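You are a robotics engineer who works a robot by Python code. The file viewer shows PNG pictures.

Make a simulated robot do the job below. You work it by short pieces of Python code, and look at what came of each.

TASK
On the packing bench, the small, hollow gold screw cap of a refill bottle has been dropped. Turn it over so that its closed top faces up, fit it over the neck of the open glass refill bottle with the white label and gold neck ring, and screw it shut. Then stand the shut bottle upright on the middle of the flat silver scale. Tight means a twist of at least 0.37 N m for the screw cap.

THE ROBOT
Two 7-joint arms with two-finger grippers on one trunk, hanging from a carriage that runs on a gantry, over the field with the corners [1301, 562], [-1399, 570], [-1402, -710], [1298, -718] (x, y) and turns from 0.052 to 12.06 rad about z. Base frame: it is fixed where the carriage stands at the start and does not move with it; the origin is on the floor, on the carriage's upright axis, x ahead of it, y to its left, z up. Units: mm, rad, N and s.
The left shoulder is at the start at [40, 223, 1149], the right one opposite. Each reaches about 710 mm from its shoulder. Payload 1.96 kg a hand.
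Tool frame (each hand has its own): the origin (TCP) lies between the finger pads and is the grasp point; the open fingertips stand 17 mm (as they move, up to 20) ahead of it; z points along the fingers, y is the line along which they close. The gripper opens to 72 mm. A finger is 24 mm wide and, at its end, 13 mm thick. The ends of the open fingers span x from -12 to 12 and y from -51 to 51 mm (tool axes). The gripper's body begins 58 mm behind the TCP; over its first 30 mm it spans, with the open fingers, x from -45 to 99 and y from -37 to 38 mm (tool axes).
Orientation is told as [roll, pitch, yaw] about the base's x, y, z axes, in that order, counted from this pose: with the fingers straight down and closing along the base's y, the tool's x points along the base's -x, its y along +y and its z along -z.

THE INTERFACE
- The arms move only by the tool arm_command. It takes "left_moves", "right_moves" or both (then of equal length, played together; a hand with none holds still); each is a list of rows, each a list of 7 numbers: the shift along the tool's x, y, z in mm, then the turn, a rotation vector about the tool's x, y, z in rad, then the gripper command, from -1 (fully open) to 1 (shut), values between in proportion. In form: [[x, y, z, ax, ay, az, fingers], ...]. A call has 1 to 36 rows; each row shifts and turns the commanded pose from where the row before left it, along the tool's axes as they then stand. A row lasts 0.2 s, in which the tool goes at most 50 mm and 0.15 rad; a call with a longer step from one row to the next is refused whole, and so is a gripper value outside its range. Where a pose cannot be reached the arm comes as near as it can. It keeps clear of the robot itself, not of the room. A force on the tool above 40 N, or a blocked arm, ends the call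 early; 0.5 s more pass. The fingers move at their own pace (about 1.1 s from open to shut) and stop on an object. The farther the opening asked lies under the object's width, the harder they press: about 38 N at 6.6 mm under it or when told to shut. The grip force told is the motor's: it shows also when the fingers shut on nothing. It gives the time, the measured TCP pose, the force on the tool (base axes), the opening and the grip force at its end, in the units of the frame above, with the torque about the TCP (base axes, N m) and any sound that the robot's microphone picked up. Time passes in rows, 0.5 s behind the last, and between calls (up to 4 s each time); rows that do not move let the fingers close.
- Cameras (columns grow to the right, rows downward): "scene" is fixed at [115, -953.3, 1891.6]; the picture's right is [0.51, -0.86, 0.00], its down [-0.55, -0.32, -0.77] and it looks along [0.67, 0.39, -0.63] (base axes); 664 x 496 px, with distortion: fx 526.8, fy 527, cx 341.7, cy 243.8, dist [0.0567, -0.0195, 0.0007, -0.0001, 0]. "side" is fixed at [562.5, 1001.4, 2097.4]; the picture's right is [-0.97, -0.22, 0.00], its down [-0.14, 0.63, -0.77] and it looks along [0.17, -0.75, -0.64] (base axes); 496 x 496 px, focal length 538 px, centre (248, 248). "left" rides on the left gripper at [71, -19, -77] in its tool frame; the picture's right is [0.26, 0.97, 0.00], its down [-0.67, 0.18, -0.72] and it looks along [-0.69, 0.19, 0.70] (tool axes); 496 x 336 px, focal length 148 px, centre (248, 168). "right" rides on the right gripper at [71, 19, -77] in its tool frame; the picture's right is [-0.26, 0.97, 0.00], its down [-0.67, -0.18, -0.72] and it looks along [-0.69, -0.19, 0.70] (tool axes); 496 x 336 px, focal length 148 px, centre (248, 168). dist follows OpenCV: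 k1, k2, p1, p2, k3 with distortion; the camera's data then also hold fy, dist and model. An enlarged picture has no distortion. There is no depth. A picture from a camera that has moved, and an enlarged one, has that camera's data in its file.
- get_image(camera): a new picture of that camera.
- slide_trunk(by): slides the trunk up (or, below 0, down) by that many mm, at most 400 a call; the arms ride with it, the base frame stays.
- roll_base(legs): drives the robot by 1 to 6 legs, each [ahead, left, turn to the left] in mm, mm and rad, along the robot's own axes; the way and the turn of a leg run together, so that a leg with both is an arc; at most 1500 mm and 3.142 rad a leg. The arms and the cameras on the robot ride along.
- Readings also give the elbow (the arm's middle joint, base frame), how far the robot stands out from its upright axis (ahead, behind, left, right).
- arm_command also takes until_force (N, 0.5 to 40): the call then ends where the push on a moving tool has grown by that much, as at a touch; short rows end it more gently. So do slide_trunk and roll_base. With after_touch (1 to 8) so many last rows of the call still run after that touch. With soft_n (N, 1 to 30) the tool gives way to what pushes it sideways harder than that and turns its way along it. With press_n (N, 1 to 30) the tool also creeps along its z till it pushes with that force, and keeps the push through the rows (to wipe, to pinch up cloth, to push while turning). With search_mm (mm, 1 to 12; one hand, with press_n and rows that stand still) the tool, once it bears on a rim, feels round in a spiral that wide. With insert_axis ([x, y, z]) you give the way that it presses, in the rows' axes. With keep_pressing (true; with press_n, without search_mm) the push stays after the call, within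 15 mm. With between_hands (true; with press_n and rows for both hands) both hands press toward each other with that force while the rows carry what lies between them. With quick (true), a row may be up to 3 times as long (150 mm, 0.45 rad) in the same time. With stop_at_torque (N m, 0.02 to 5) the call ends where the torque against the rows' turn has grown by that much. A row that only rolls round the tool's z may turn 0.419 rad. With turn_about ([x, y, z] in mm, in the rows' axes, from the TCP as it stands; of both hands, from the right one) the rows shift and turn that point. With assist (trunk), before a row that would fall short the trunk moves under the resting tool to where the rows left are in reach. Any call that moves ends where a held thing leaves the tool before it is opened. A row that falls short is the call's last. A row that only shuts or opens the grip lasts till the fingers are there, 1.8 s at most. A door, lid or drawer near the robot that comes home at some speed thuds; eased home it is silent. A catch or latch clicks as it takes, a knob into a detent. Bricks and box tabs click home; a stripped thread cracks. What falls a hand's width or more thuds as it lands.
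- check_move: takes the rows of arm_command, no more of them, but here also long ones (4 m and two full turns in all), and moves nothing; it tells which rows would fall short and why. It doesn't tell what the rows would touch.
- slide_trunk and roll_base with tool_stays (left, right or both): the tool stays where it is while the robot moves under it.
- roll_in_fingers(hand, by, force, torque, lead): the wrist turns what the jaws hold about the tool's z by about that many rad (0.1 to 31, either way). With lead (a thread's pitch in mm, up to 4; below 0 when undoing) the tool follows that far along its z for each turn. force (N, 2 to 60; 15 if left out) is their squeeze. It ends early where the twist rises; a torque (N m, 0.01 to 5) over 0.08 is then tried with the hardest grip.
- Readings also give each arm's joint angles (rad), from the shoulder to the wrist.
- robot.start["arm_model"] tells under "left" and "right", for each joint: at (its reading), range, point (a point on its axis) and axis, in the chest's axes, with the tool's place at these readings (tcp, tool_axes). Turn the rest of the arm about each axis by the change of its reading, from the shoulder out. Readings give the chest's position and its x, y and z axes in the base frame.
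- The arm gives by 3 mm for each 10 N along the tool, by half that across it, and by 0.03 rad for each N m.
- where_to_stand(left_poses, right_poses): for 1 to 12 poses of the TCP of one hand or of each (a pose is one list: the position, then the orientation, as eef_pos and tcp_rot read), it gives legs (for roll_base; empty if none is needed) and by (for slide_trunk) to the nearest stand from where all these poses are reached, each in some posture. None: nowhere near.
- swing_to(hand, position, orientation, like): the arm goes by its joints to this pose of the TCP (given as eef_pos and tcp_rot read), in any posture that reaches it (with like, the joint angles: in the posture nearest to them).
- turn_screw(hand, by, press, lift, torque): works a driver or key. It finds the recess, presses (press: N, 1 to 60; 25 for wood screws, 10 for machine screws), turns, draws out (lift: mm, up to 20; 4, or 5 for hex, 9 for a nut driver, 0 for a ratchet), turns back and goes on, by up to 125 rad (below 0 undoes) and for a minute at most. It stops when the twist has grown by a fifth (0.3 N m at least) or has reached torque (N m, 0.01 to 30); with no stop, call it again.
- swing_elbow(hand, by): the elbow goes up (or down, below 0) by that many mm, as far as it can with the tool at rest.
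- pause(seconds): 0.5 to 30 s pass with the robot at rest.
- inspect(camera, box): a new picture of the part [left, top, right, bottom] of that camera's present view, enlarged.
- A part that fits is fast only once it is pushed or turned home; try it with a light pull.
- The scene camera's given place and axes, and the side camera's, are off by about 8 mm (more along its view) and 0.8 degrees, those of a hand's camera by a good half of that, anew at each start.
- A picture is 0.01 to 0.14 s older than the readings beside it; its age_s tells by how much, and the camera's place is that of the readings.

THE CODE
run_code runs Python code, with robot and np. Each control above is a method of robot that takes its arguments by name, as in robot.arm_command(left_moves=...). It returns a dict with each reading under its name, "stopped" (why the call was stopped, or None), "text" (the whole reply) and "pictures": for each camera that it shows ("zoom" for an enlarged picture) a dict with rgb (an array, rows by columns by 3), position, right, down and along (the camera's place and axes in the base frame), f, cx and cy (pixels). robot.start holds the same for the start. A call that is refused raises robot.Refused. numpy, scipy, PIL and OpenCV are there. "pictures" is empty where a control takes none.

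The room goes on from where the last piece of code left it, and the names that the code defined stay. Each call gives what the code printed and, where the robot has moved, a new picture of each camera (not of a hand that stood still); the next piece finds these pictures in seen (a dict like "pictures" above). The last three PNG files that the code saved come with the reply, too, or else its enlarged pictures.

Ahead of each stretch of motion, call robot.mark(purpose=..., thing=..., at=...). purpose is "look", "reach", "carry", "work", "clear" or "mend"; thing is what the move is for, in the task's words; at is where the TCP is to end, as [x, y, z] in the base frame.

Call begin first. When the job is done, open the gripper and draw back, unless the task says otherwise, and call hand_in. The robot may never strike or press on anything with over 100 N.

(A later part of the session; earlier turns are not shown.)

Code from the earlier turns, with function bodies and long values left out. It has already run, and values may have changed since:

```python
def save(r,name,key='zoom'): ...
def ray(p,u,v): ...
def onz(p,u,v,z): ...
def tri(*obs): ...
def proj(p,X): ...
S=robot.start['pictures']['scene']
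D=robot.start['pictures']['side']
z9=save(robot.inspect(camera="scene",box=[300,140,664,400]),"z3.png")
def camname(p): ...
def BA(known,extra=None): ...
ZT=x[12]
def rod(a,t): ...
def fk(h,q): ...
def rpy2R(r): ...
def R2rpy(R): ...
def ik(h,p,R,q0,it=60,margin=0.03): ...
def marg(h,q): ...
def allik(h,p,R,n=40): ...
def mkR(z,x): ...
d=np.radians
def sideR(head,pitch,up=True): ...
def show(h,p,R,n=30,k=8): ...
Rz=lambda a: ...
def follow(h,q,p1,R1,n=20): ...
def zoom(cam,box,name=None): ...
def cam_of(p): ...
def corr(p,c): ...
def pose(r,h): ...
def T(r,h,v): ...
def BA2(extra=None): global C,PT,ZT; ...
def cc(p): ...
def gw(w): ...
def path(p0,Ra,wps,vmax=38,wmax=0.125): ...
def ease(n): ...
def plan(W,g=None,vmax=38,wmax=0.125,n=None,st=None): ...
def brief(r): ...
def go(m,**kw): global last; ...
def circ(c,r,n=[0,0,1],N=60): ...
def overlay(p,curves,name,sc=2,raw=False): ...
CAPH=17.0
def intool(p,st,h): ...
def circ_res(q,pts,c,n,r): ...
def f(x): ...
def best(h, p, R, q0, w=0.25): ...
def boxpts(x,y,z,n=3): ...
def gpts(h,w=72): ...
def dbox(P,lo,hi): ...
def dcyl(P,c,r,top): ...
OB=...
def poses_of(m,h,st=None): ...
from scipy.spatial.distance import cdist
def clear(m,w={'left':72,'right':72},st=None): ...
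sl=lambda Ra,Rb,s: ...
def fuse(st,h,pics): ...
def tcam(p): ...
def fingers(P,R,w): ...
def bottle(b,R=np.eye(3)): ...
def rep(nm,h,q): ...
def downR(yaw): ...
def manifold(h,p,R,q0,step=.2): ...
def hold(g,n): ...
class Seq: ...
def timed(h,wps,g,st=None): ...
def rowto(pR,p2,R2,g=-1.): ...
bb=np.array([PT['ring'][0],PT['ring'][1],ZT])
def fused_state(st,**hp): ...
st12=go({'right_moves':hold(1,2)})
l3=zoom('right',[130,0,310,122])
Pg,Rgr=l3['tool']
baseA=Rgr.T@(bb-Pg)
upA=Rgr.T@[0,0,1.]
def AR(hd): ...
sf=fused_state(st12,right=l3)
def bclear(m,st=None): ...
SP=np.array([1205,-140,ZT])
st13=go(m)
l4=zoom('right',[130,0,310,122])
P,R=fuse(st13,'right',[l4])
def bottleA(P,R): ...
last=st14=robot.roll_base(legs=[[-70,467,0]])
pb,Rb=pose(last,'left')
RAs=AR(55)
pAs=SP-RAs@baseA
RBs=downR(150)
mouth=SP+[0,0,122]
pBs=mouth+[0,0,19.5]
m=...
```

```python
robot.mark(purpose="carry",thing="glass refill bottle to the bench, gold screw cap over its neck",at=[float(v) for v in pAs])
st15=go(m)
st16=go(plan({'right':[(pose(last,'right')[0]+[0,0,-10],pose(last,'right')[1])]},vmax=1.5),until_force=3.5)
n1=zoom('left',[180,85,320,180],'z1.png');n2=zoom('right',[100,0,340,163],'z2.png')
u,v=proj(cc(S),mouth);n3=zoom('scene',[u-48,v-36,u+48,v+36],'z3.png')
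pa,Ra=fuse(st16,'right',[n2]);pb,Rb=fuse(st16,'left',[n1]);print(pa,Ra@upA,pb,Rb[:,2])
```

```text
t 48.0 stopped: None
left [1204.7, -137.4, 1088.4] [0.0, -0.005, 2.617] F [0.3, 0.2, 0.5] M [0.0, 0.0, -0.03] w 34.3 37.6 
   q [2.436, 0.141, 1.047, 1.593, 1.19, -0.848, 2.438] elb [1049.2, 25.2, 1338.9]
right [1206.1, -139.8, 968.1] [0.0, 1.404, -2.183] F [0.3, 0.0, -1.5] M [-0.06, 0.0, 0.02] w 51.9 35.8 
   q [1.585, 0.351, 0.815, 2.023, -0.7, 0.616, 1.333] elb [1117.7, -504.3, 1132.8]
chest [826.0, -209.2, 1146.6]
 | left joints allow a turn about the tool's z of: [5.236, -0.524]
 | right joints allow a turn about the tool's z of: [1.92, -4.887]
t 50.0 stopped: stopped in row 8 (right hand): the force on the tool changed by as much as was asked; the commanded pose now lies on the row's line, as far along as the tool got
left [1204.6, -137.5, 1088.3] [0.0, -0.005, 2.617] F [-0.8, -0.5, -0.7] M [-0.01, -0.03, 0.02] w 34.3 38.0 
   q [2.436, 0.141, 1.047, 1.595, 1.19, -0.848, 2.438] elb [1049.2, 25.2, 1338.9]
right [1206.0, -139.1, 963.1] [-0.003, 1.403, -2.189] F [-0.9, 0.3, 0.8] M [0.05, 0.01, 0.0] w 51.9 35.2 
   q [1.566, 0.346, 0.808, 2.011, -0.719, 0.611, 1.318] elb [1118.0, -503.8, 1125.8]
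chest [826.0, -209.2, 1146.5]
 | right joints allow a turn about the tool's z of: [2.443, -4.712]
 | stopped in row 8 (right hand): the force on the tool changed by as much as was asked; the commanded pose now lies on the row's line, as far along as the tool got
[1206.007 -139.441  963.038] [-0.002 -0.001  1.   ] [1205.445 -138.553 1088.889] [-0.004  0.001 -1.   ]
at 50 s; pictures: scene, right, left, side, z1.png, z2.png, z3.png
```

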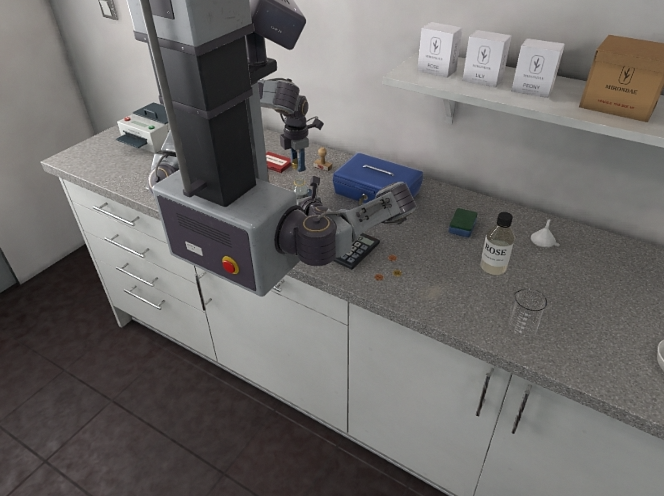

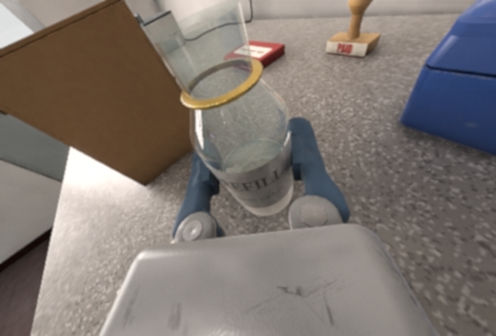

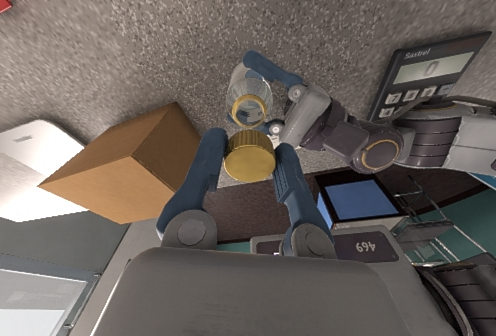

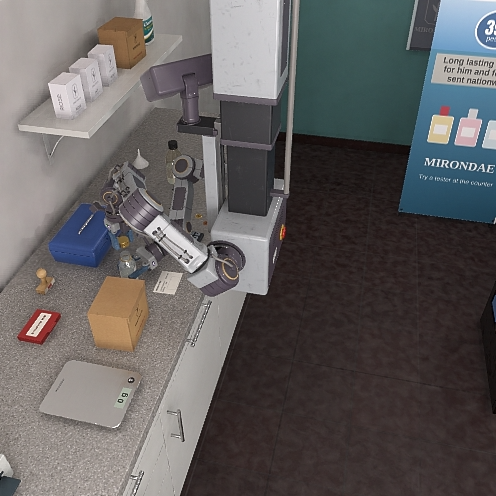

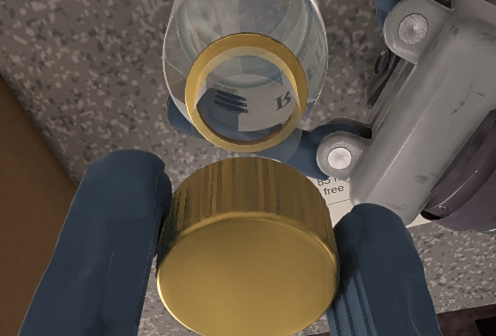

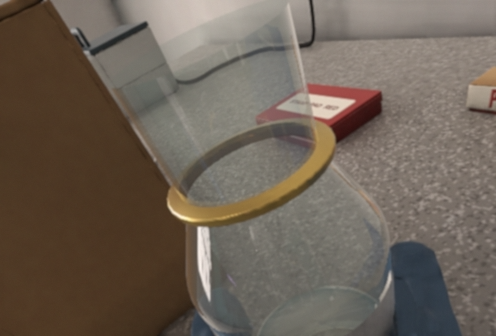

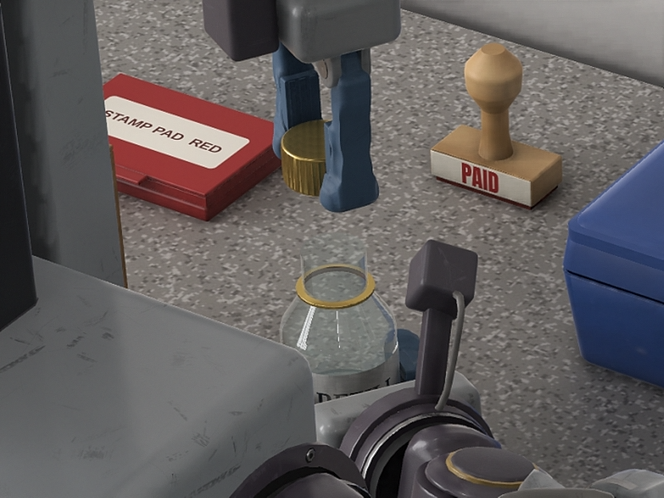

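```python
u,v=proj(cc(D),mouth+[0,0,15]);n4=zoom('side',[u-22,v-22,u+22,v+22])
u,v=proj(cc(S),mouth+[0,0,15]);n5=zoom('scene',[u-32,v-24,u+32,v+24])
def capB(P,R,off=[0,0,1.8]): return [circ(P+R@off,17.3,R[:,2],40),circ(P+R@off+CAPH*R[:,2],17.3,R[:,2],40)]
cv=bottleA(pa,Ra)[2:]+capB(pb,Rb)
overlay(n1,cv,'z1.png');overlay(n4,cv,'z2.png');overlay(n5,cv,'z3.png',1.5)
print(pa+Ra@baseA+122*Ra@upA,pb+Rb@[0,0,18.8])
```

```text
[1205.794 -139.587 1033.706] [1205.379 -138.526 1070.089]
at 50 s; pictures: z1.png, z2.png, z3.png
```

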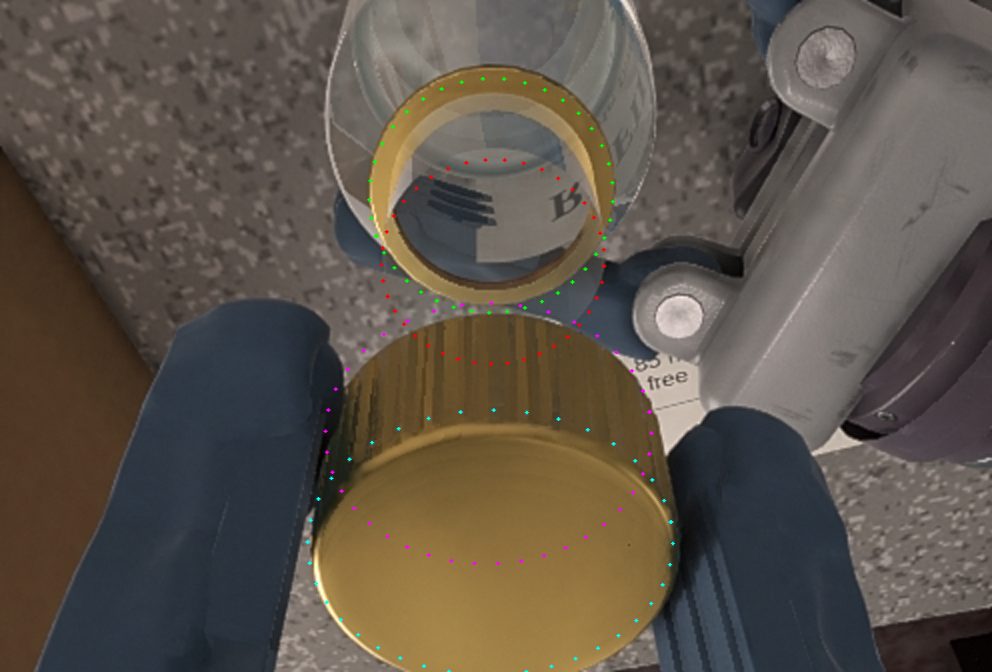

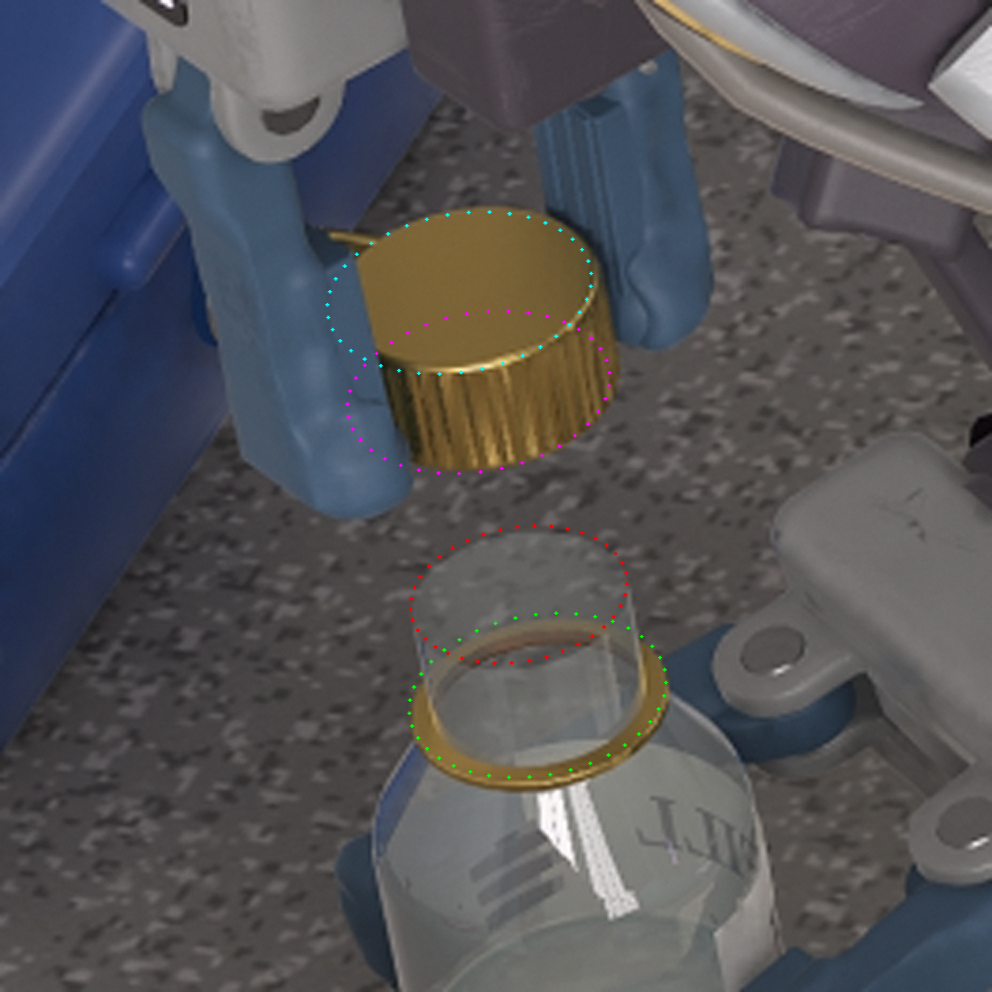

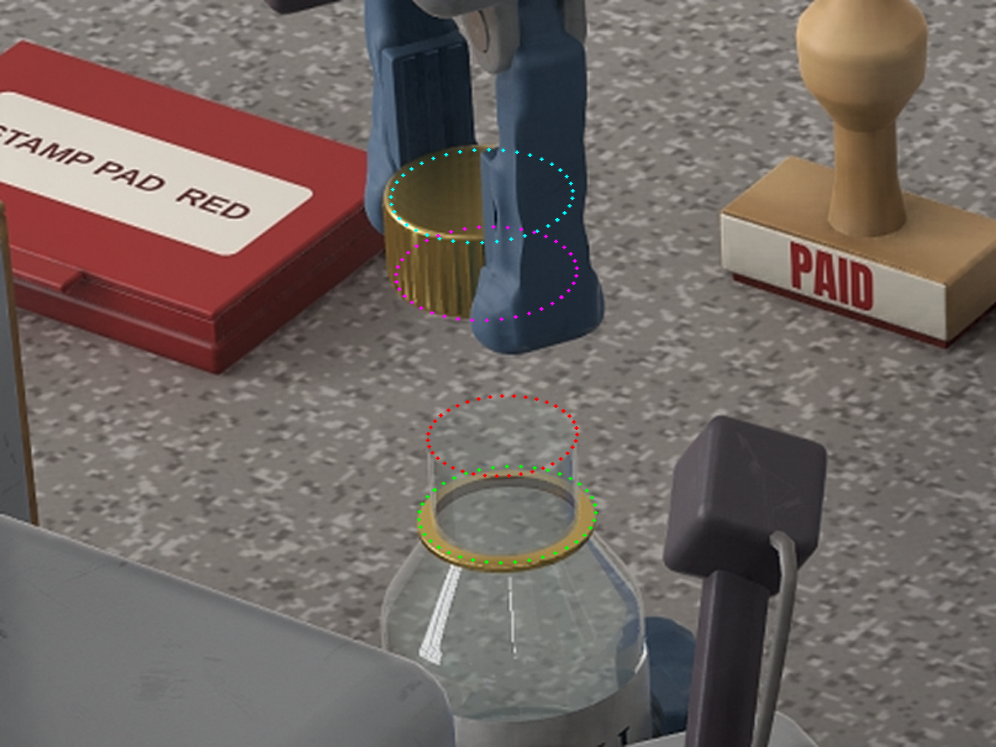

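```python
robot.mark(purpose="carry",thing="gold screw cap onto the bottle's neck",at=[1206.5,-140,1043])
sf=fused_state(st16,left=n1)
tgt=pb+Rb@[2.4,0.6,0]+[0,0,-33.5]
st17=go(plan({'left':[(tgt,RBs)]},vmax=10,st=sf))
o1=zoom('left',[180,90,320,185]);o2=zoom('right',[115,0,295,122])
u,v=proj(cc(D),mouth+[0,0,5]);o4=zoom('side',[u-18,v-18,u+18,v+18])
u,v=proj(cc(S),mouth+[0,0,5]);o5=zoom('scene',[u-24,v-18,u+24,v+18])
pa,Ra=fuse(st17,'right',[o2]);pb,Rb=fuse(st17,'left',[o1]);print(pa+Ra@baseA+122*Ra@upA,Ra@upA,pb+Rb@[-1.2,0,18.8],Rb[:,2])
mo=pa+Ra@baseA+122*Ra@upA;zr=(pb+Rb@[0,0,18.8])[2]
cv=bottleA(pa,Ra)[2:]+[circ([mo[0],mo[1],zr],17.3),circ([mo[0],mo[1],zr+17],17.3)]
overlay(o2,cv,'z1.png');overlay(o4,cv,'z2.png');overlay(o5,cv,'z3.png',1.5)
```

```text
t 51.6 stopped: None
left [1205.5, -140.9, 1055.6] [0.0, -0.005, 2.617] F [0.7, -0.2, 0.3] M [0.0, -0.03, -0.01] w 34.3 38.2 
   q [2.358, 0.159, 1.052, 1.648, 1.143, -0.747, 2.496] elb [1061.7, 27.0, 1321.6]
right [1206.0, -139.1, 963.1] [-0.003, 1.403, -2.189] F [0.7, 0.3, 0.0] M [0.04, 0.02, 0.0] w 51.9 36.0 
   q [1.566, 0.346, 0.808, 2.011, -0.719, 0.611, 1.318] elb [1118.0, -503.8, 1125.8]
chest [826.0, -209.2, 1146.6]
 | left joints allow a turn about the tool's z of: [5.236, -0.524]
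[1205.794 -139.586 1033.705] [-0.002 -0.001  1.   ] [1204.862 -139.49  1037.054] [-0.002  0.002 -1.   ]
at 52 s; pictures: scene, left, side, z1.png, z2.png, z3.png
```

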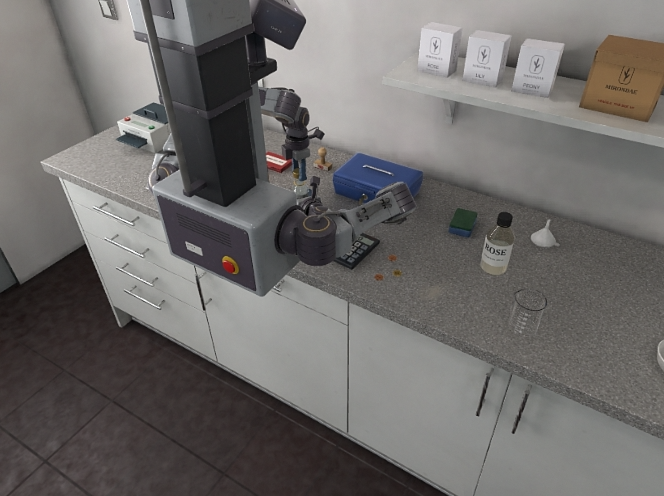

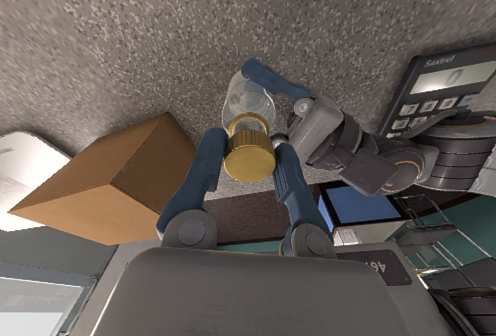

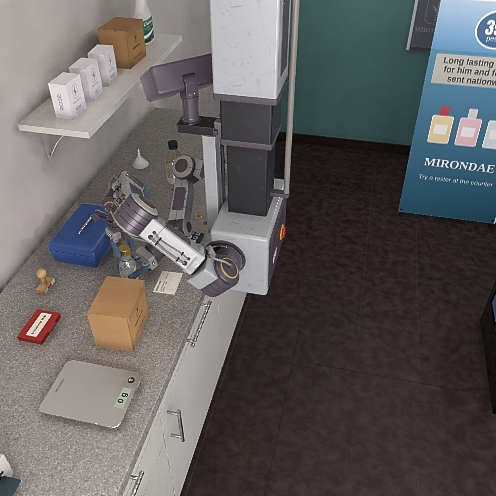

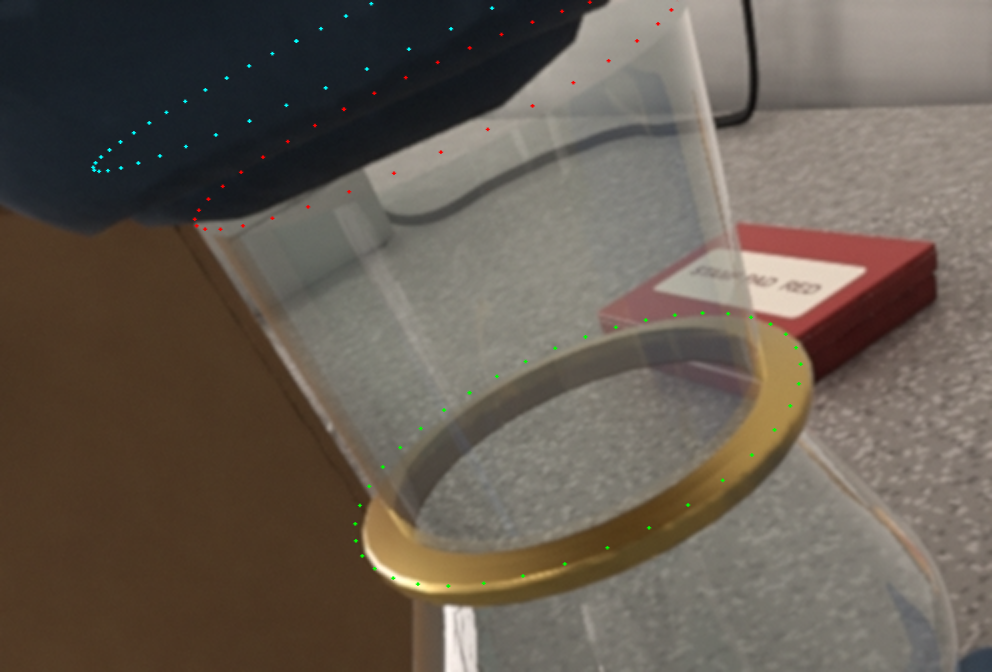

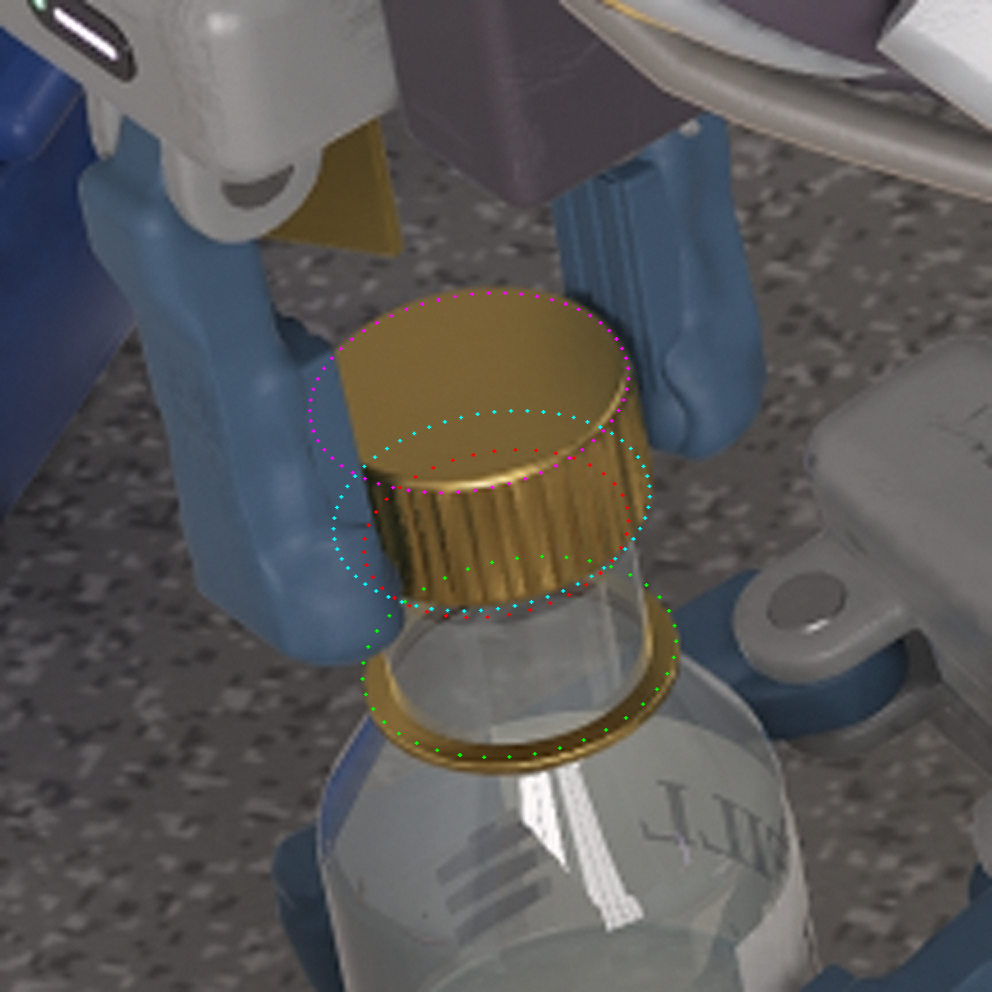

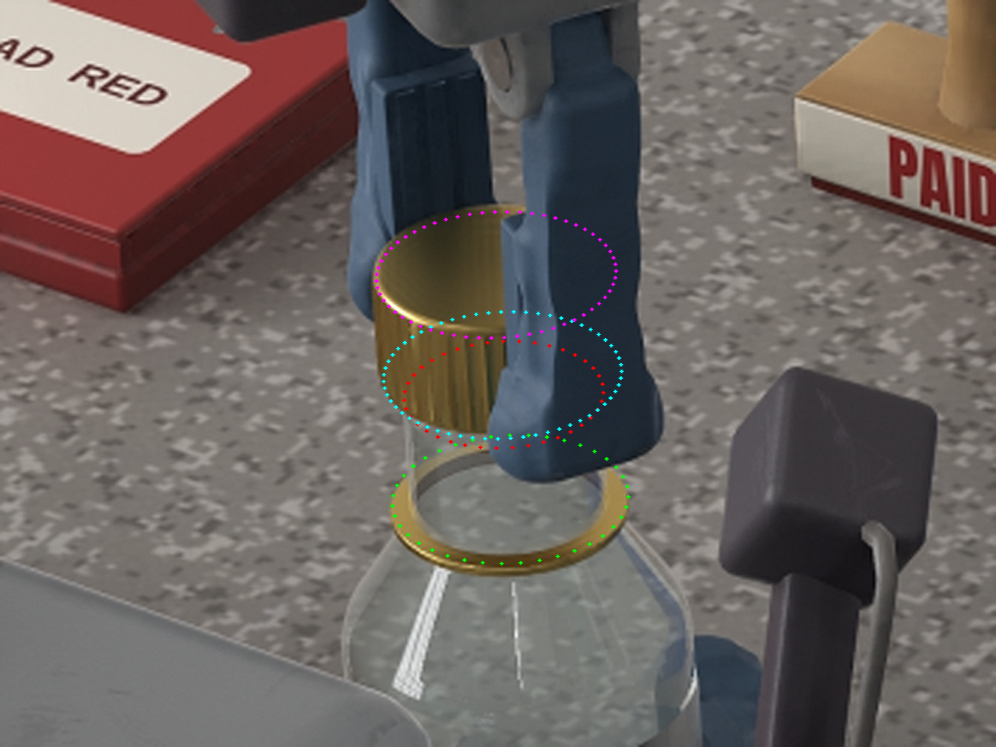

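```python
lat=Rb.T@[-0.1,-0.4,0]
rows=[[float(lat[0]),float(lat[1]),2,0,0,0,1]]+[[0,0,2,0,0,0,1]]*10
st18=go({'left_moves':rows},until_force=5)
def look(st,names=('z1.png','z2.png','z3.png')):
    global pa,Ra,pb,Rb,o1,o2,o4,o5
    o1=zoom('left',[180,90,320,185]);o2=zoom('right',[100,0,310,142])
    u,v=proj(cc(D),mouth+[0,0,0]);o4=zoom('side',[u-20,v-20,u+20,v+20])
    u,v=proj(cc(S),mouth+[0,0,0]);o5=zoom('scene',[u-28,v-21,u+28,v+21])
    pa,Ra=fuse(st,'right',[o2]);pb,Rb=fuse(st,'left',[o1]);print('mouth',pa+Ra@baseA+122*Ra@upA,Ra@upA,'rim',pb+Rb@[-1,0,18.8],Rb[:,2])
    mo=pa+Ra@baseA+122*Ra@upA;zr=(pb+Rb@[0,0,18.8])[2]
    cv=bottleA(pa,Ra)[2:3]+[circ([mo[0],mo[1],zr],17.5),circ([mo[0],mo[1],zr+17],17.5)]
    overlay(o2,cv,names[0]);overlay(o4,cv,names[1],1.5);overlay(o1,[],names[2],1.5)
look(st18)
```

```text
t 54.3 stopped: stopped in row 11 (left hand): the force on the tool changed by as much as was asked; the commanded pose now lies on the row's line, as far along as the tool got
left [1206.8, -140.4, 1040.3] [0.0, -0.005, 2.617] F [-0.9, 0.1, 0.9] M [0.02, -0.03, 0.0] w 34.3 38.4 
   q [2.32, 0.162, 1.047, 1.669, 1.124, -0.702, 2.519] elb [1066.4, 28.9, 1314.6]
right [1206.2, -139.2, 963.1] [0.002, 1.401, -2.184] F [0.8, -0.6, 0.1] M [-0.08, 0.04, 0.0] w 51.9 36.0 
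   q [1.569, 0.346, 0.808, 2.012, -0.714, 0.613, 1.321] elb [1114.9, -502.1, 1128.9]
chest [826.1, -209.2, 1146.5]
 | left joints allow a turn about the tool's z of: [5.061, -0.524]
 | stopped in row 11 (left hand): the force on the tool changed by as much as was asked; the commanded pose now lies on the row's line, as far along as the tool got
mouth [1206.025 -138.772 1033.993] [-0.002  0.001  1.   ] rim [1206.679 -139.496 1020.738] [-0.003  0.002 -1.   ]
at 54 s; pictures: scene, left, side, z1.png, z2.png, z3.png
```

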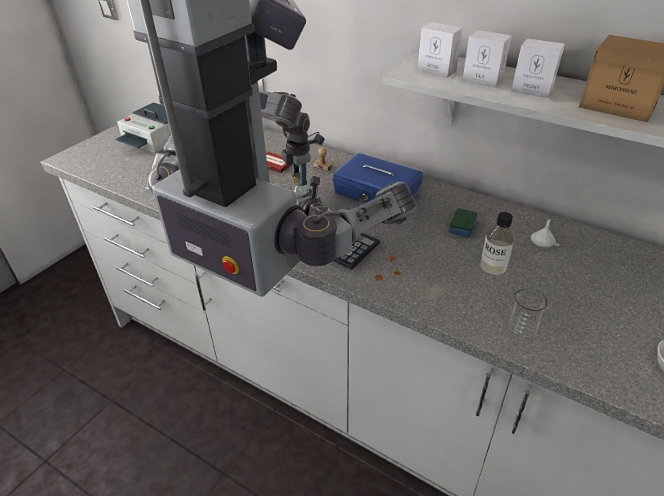

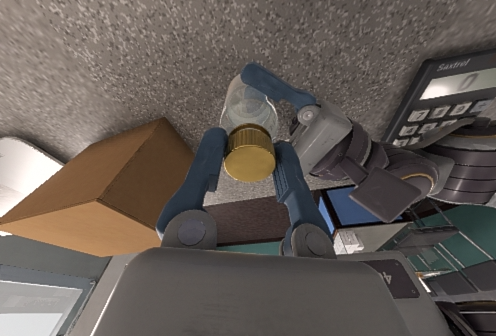

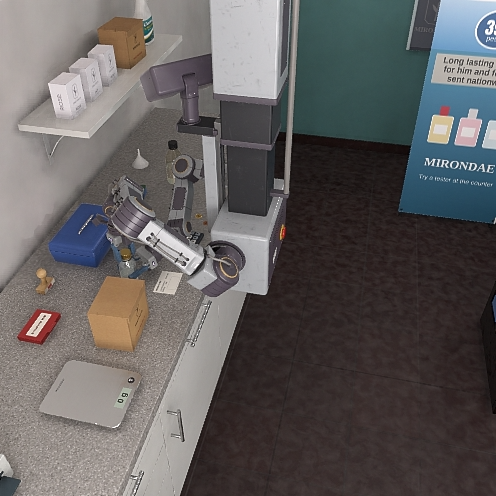

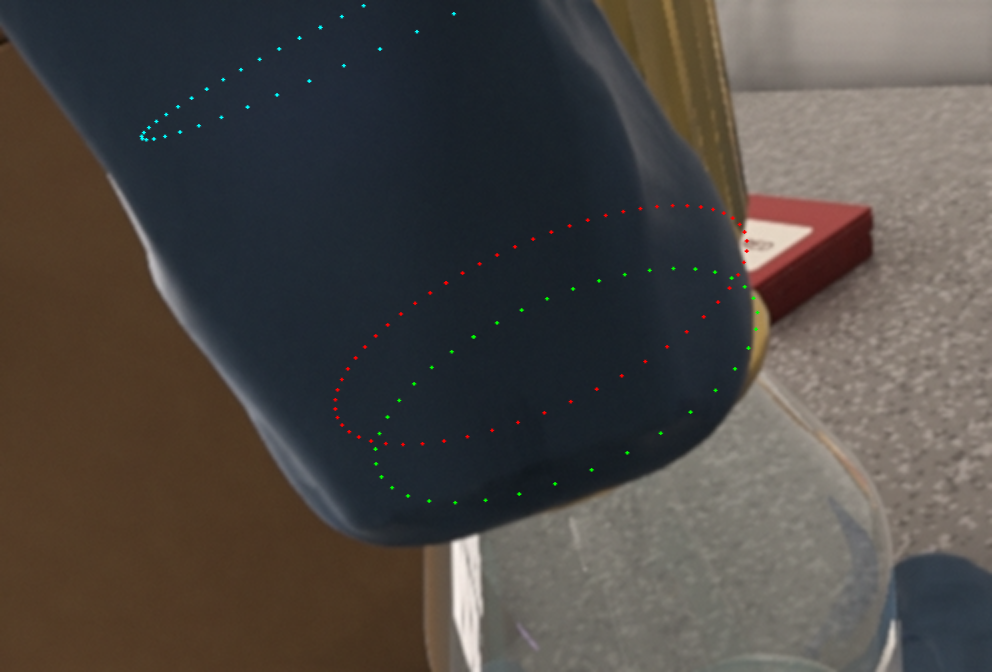

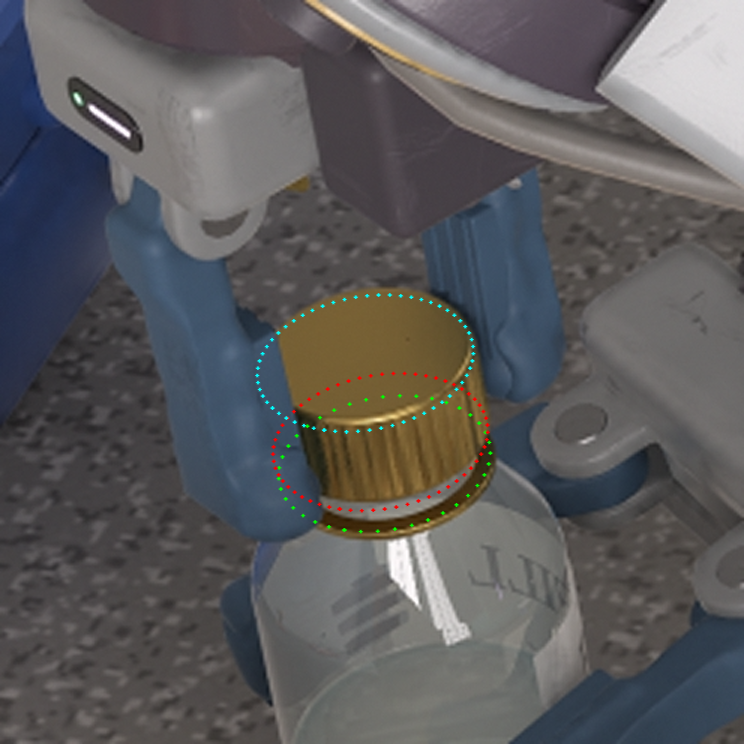

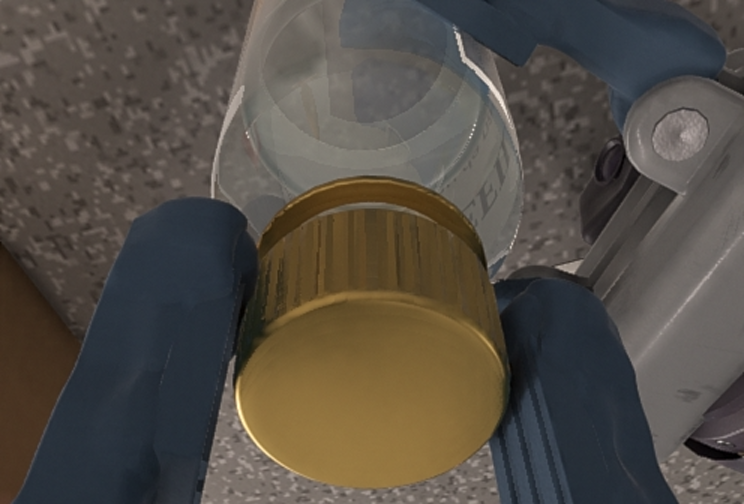

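```python
robot.mark(purpose="work",thing="gold screw cap: screw it shut",at=[1206,-140,1037])
ang=[0.08,0.15]+[0.2]*18+[0.14,0.1]+[0.07]*13
print(sum(ang),len(ang))
st19=go({'left_moves':[[0,0,0,0,0,a,1] for a in ang]},press_n=5,stop_at_torque=0.25,turn_about=[-0.8,0,0])
look(st19)
```

```text
4.98 35
t 60.5 stopped: stopped in row 28 (left hand): the torque grew by the amount asked; the commanded pose is now the measured one
left [1205.3, -139.7, 1035.7] [0.001, 0.001, -1.785] F [0.0, 0.3, 0.2] M [-0.01, 0.02, -0.33] w 34.3 37.7 
   q [2.693, -0.185, 0.379, 1.794, 0.012, -0.864, -1.368] elb [1001.1, -44.2, 1365.2]
right [1206.0, -139.5, 963.1] [-0.002, 1.405, -2.187] F [0.1, -0.7, -0.2] M [0.01, 0.01, 0.31] w 51.9 35.8 
   q [1.567, 0.347, 0.806, 2.011, -0.719, 0.607, 1.318] elb [1112.0, -503.2, 1127.7]
chest [826.0, -209.1, 1146.5]
 | left joints allow a turn about the tool's z of: [0.698, -4.887]
 | stopped in row 28 (left hand): the torque grew by the amount asked; the commanded pose is now the measured one
mouth [1205.48  -140.051 1034.243] [-0.002 -0.002  1.   ] rim [1205.681 -140.348 1017.157] [ 0.002  0.001 -1.   ]
at 60 s; pictures: scene, left, side, z1.png, z2.png, z3.png
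```

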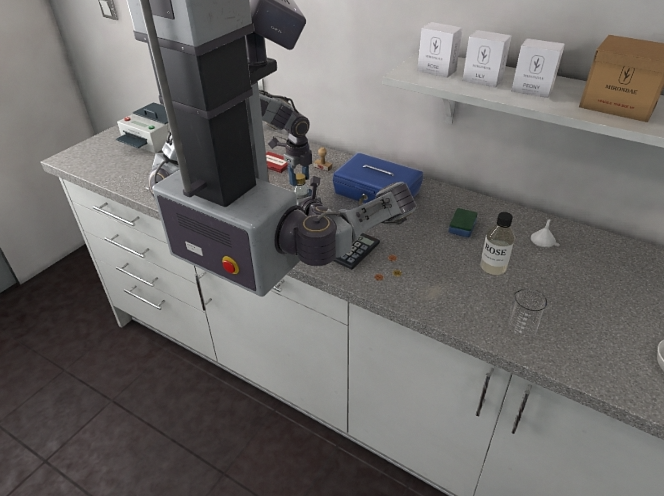

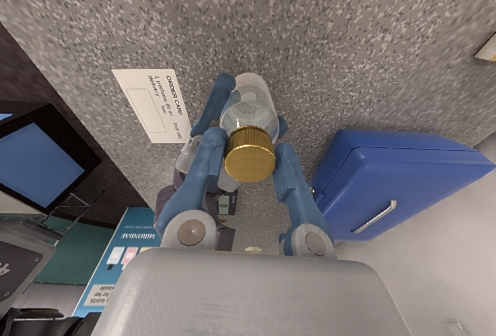

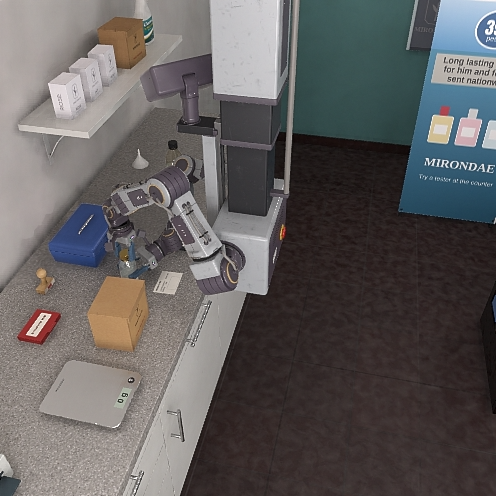

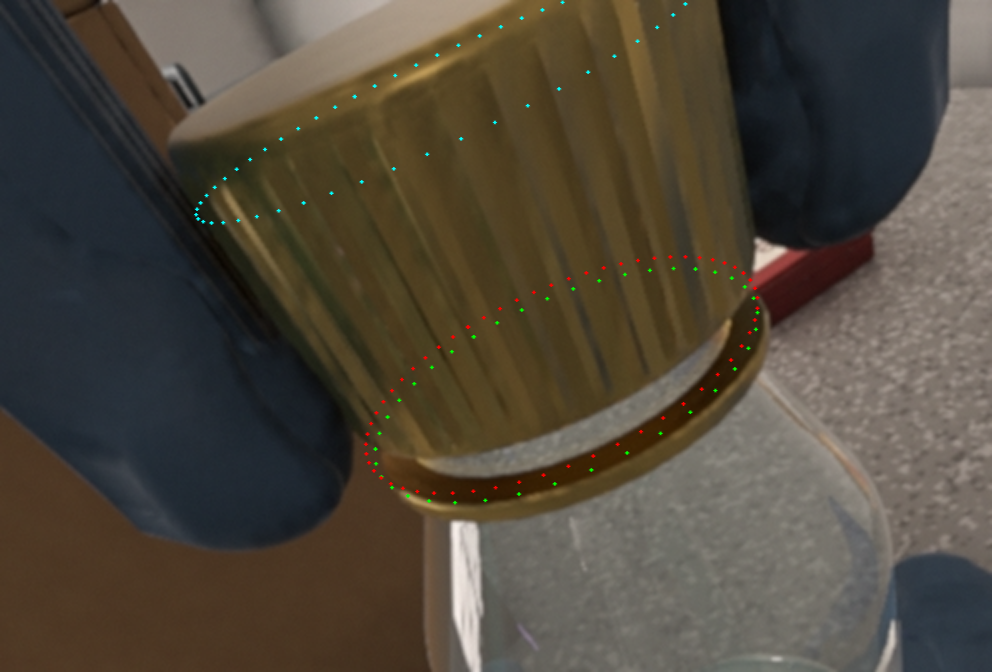

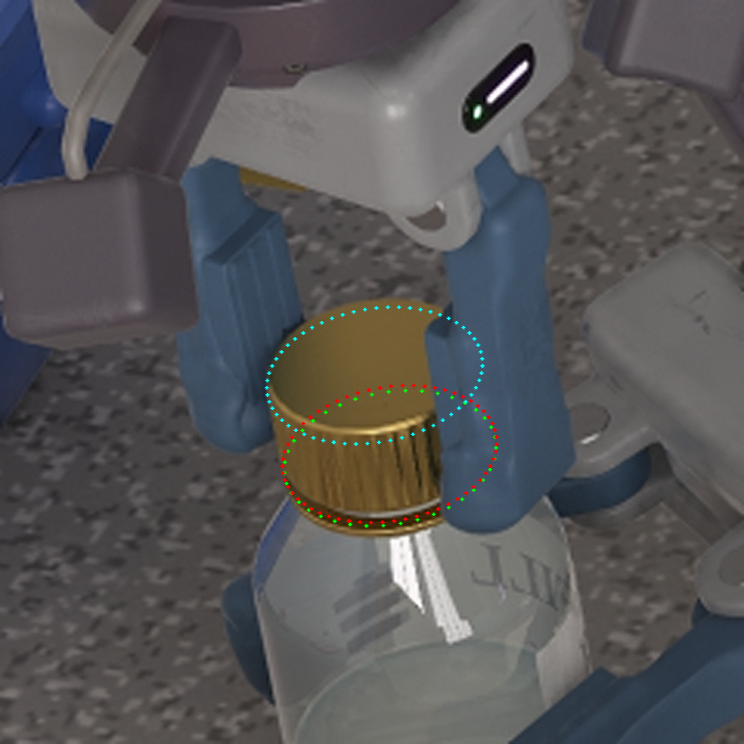

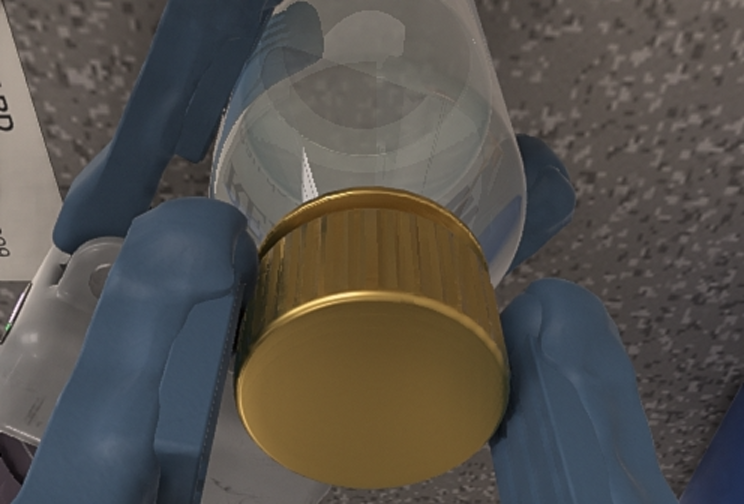

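```python
robot.mark(purpose="work",thing="gold screw cap: tighten",at=[1206,-140,1036])
st20=go({'left_moves':[[0,0,0,0,0,0.02,1]]*20},press_n=4,stop_at_torque=0.18,turn_about=[-0.8,0,0])
look(st20)
```

```text
t 61.8 stopped: stopped in row 4 (left hand): the torque grew by the amount asked; the commanded pose is now the measured one
left [1206.4, -138.9, 1036.4] [0.001, 0.0, -1.81] F [-0.1, 0.4, 0.0] M [-0.01, 0.01, -0.05] w 34.3 38.1 
   q [2.691, -0.187, 0.372, 1.792, 0.002, -0.864, -1.391] elb [1001.1, -44.2, 1365.2]
right [1206.5, -139.6, 963.0] [0.006, 1.401, -2.195] F [-0.7, -0.9, 0.1] M [0.01, 0.0, 0.03] w 51.9 35.6 
   q [1.562, 0.342, 0.812, 2.016, -0.723, 0.635, 1.311] elb [1114.7, -501.7, 1126.2]
chest [826.1, -209.1, 1146.5]
 | left joints allow a turn about the tool's z of: [0.698, -4.887]
 | stopped in row 4 (left hand): the torque grew by the amount asked; the commanded pose is now the measured one
mouth [1206.086 -139.988 1034.132] [-0.001  0.003  1.   ] rim [1206.622 -139.691 1017.077] [ 0.001 -0.001 -1.   ]
at 62 s; pictures: scene, side, z1.png, z2.png, z3.png
```

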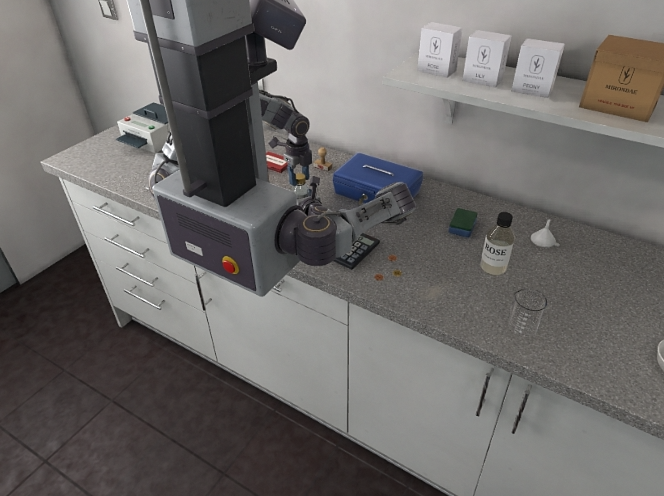

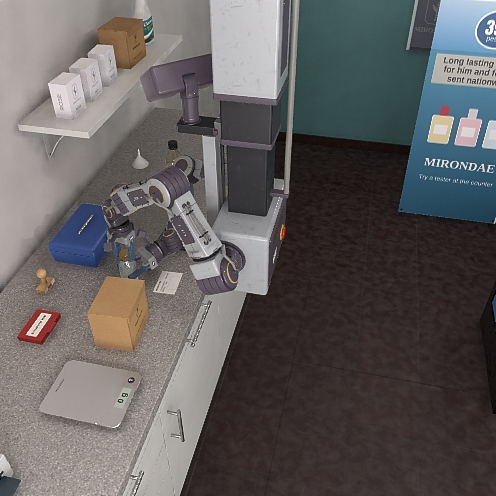

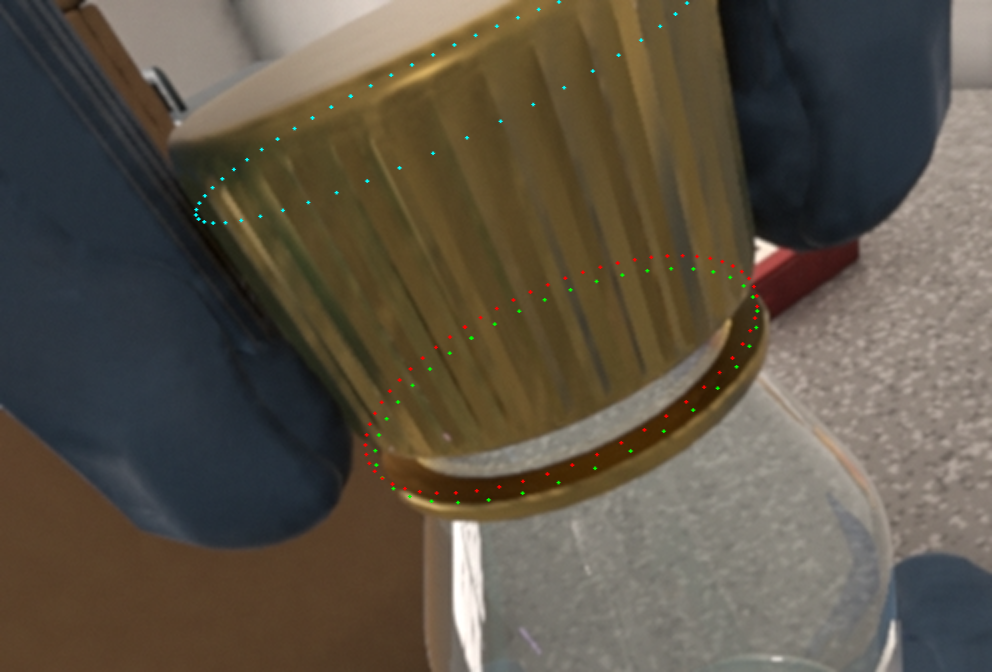

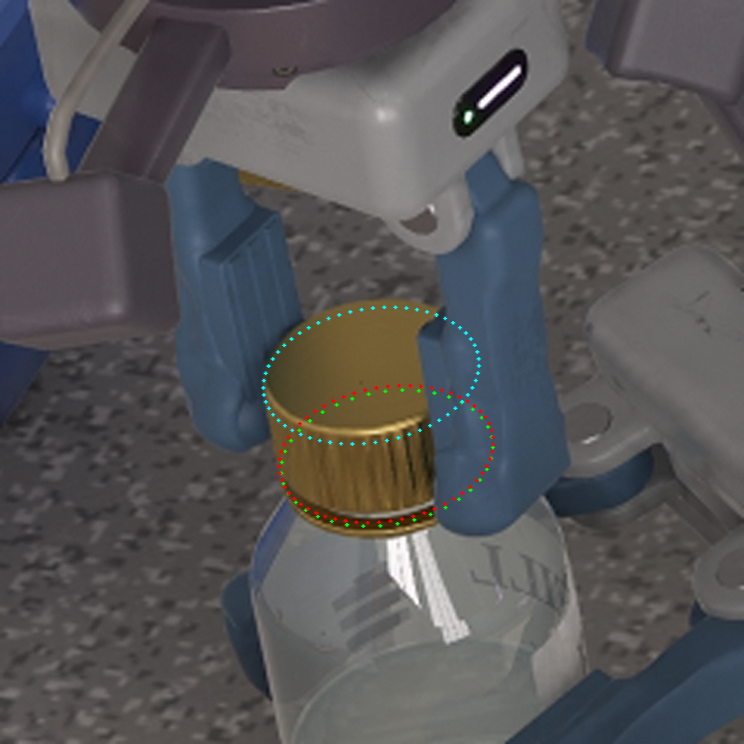

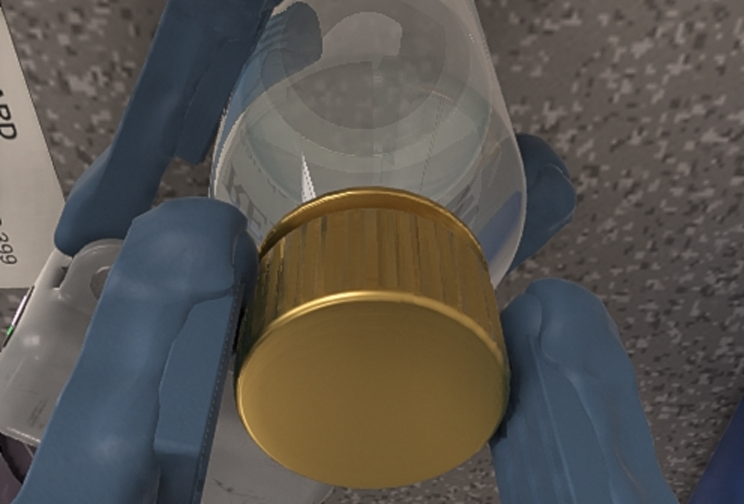

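```python
prev=o2
robot.mark(purpose="work",thing="gold screw cap: tighten",at=[1206,-140,1036])
st21=go({'left_moves':[[0,0,0,0,0,0.01,1]]*2+[[0,0,0,0,0,0.006,1]]*22},press_n=4,stop_at_torque=0.45,turn_about=[-0.8,0,0])
look(st21)
```

```text
t 68.0 stopped: None
left [1206.9, -138.8, 1036.1] [0.004, -0.003, -1.942] F [-0.1, 0.5, 5.9] M [-0.03, 0.0, 0.32] w 34.3 37.8 
   q [2.697, -0.201, 0.351, 1.792, -0.038, -0.86, -1.503] elb [997.1, -48.6, 1363.2]
right [1207.0, -141.1, 962.7] [0.005, 1.4, -2.207] F [0.7, -0.8, -1.9] M [0.02, 0.04, -0.39] w 51.9 35.5 
   q [1.559, 0.34, 0.815, 2.018, -0.724, 0.651, 1.307] elb [1114.7, -501.7, 1126.2]
chest [826.1, -209.1, 1146.7]
 | left joints allow a turn about the tool's z of: [0.524, -5.061]
mouth [1206.572 -140.12  1033.378] [-0.     0.003  1.   ] rim [1206.56  -139.809 1016.761] [ 0.002 -0.003 -1.   ]
at 68 s; pictures: scene, left, side, z1.png, z2.png, z3.png
```

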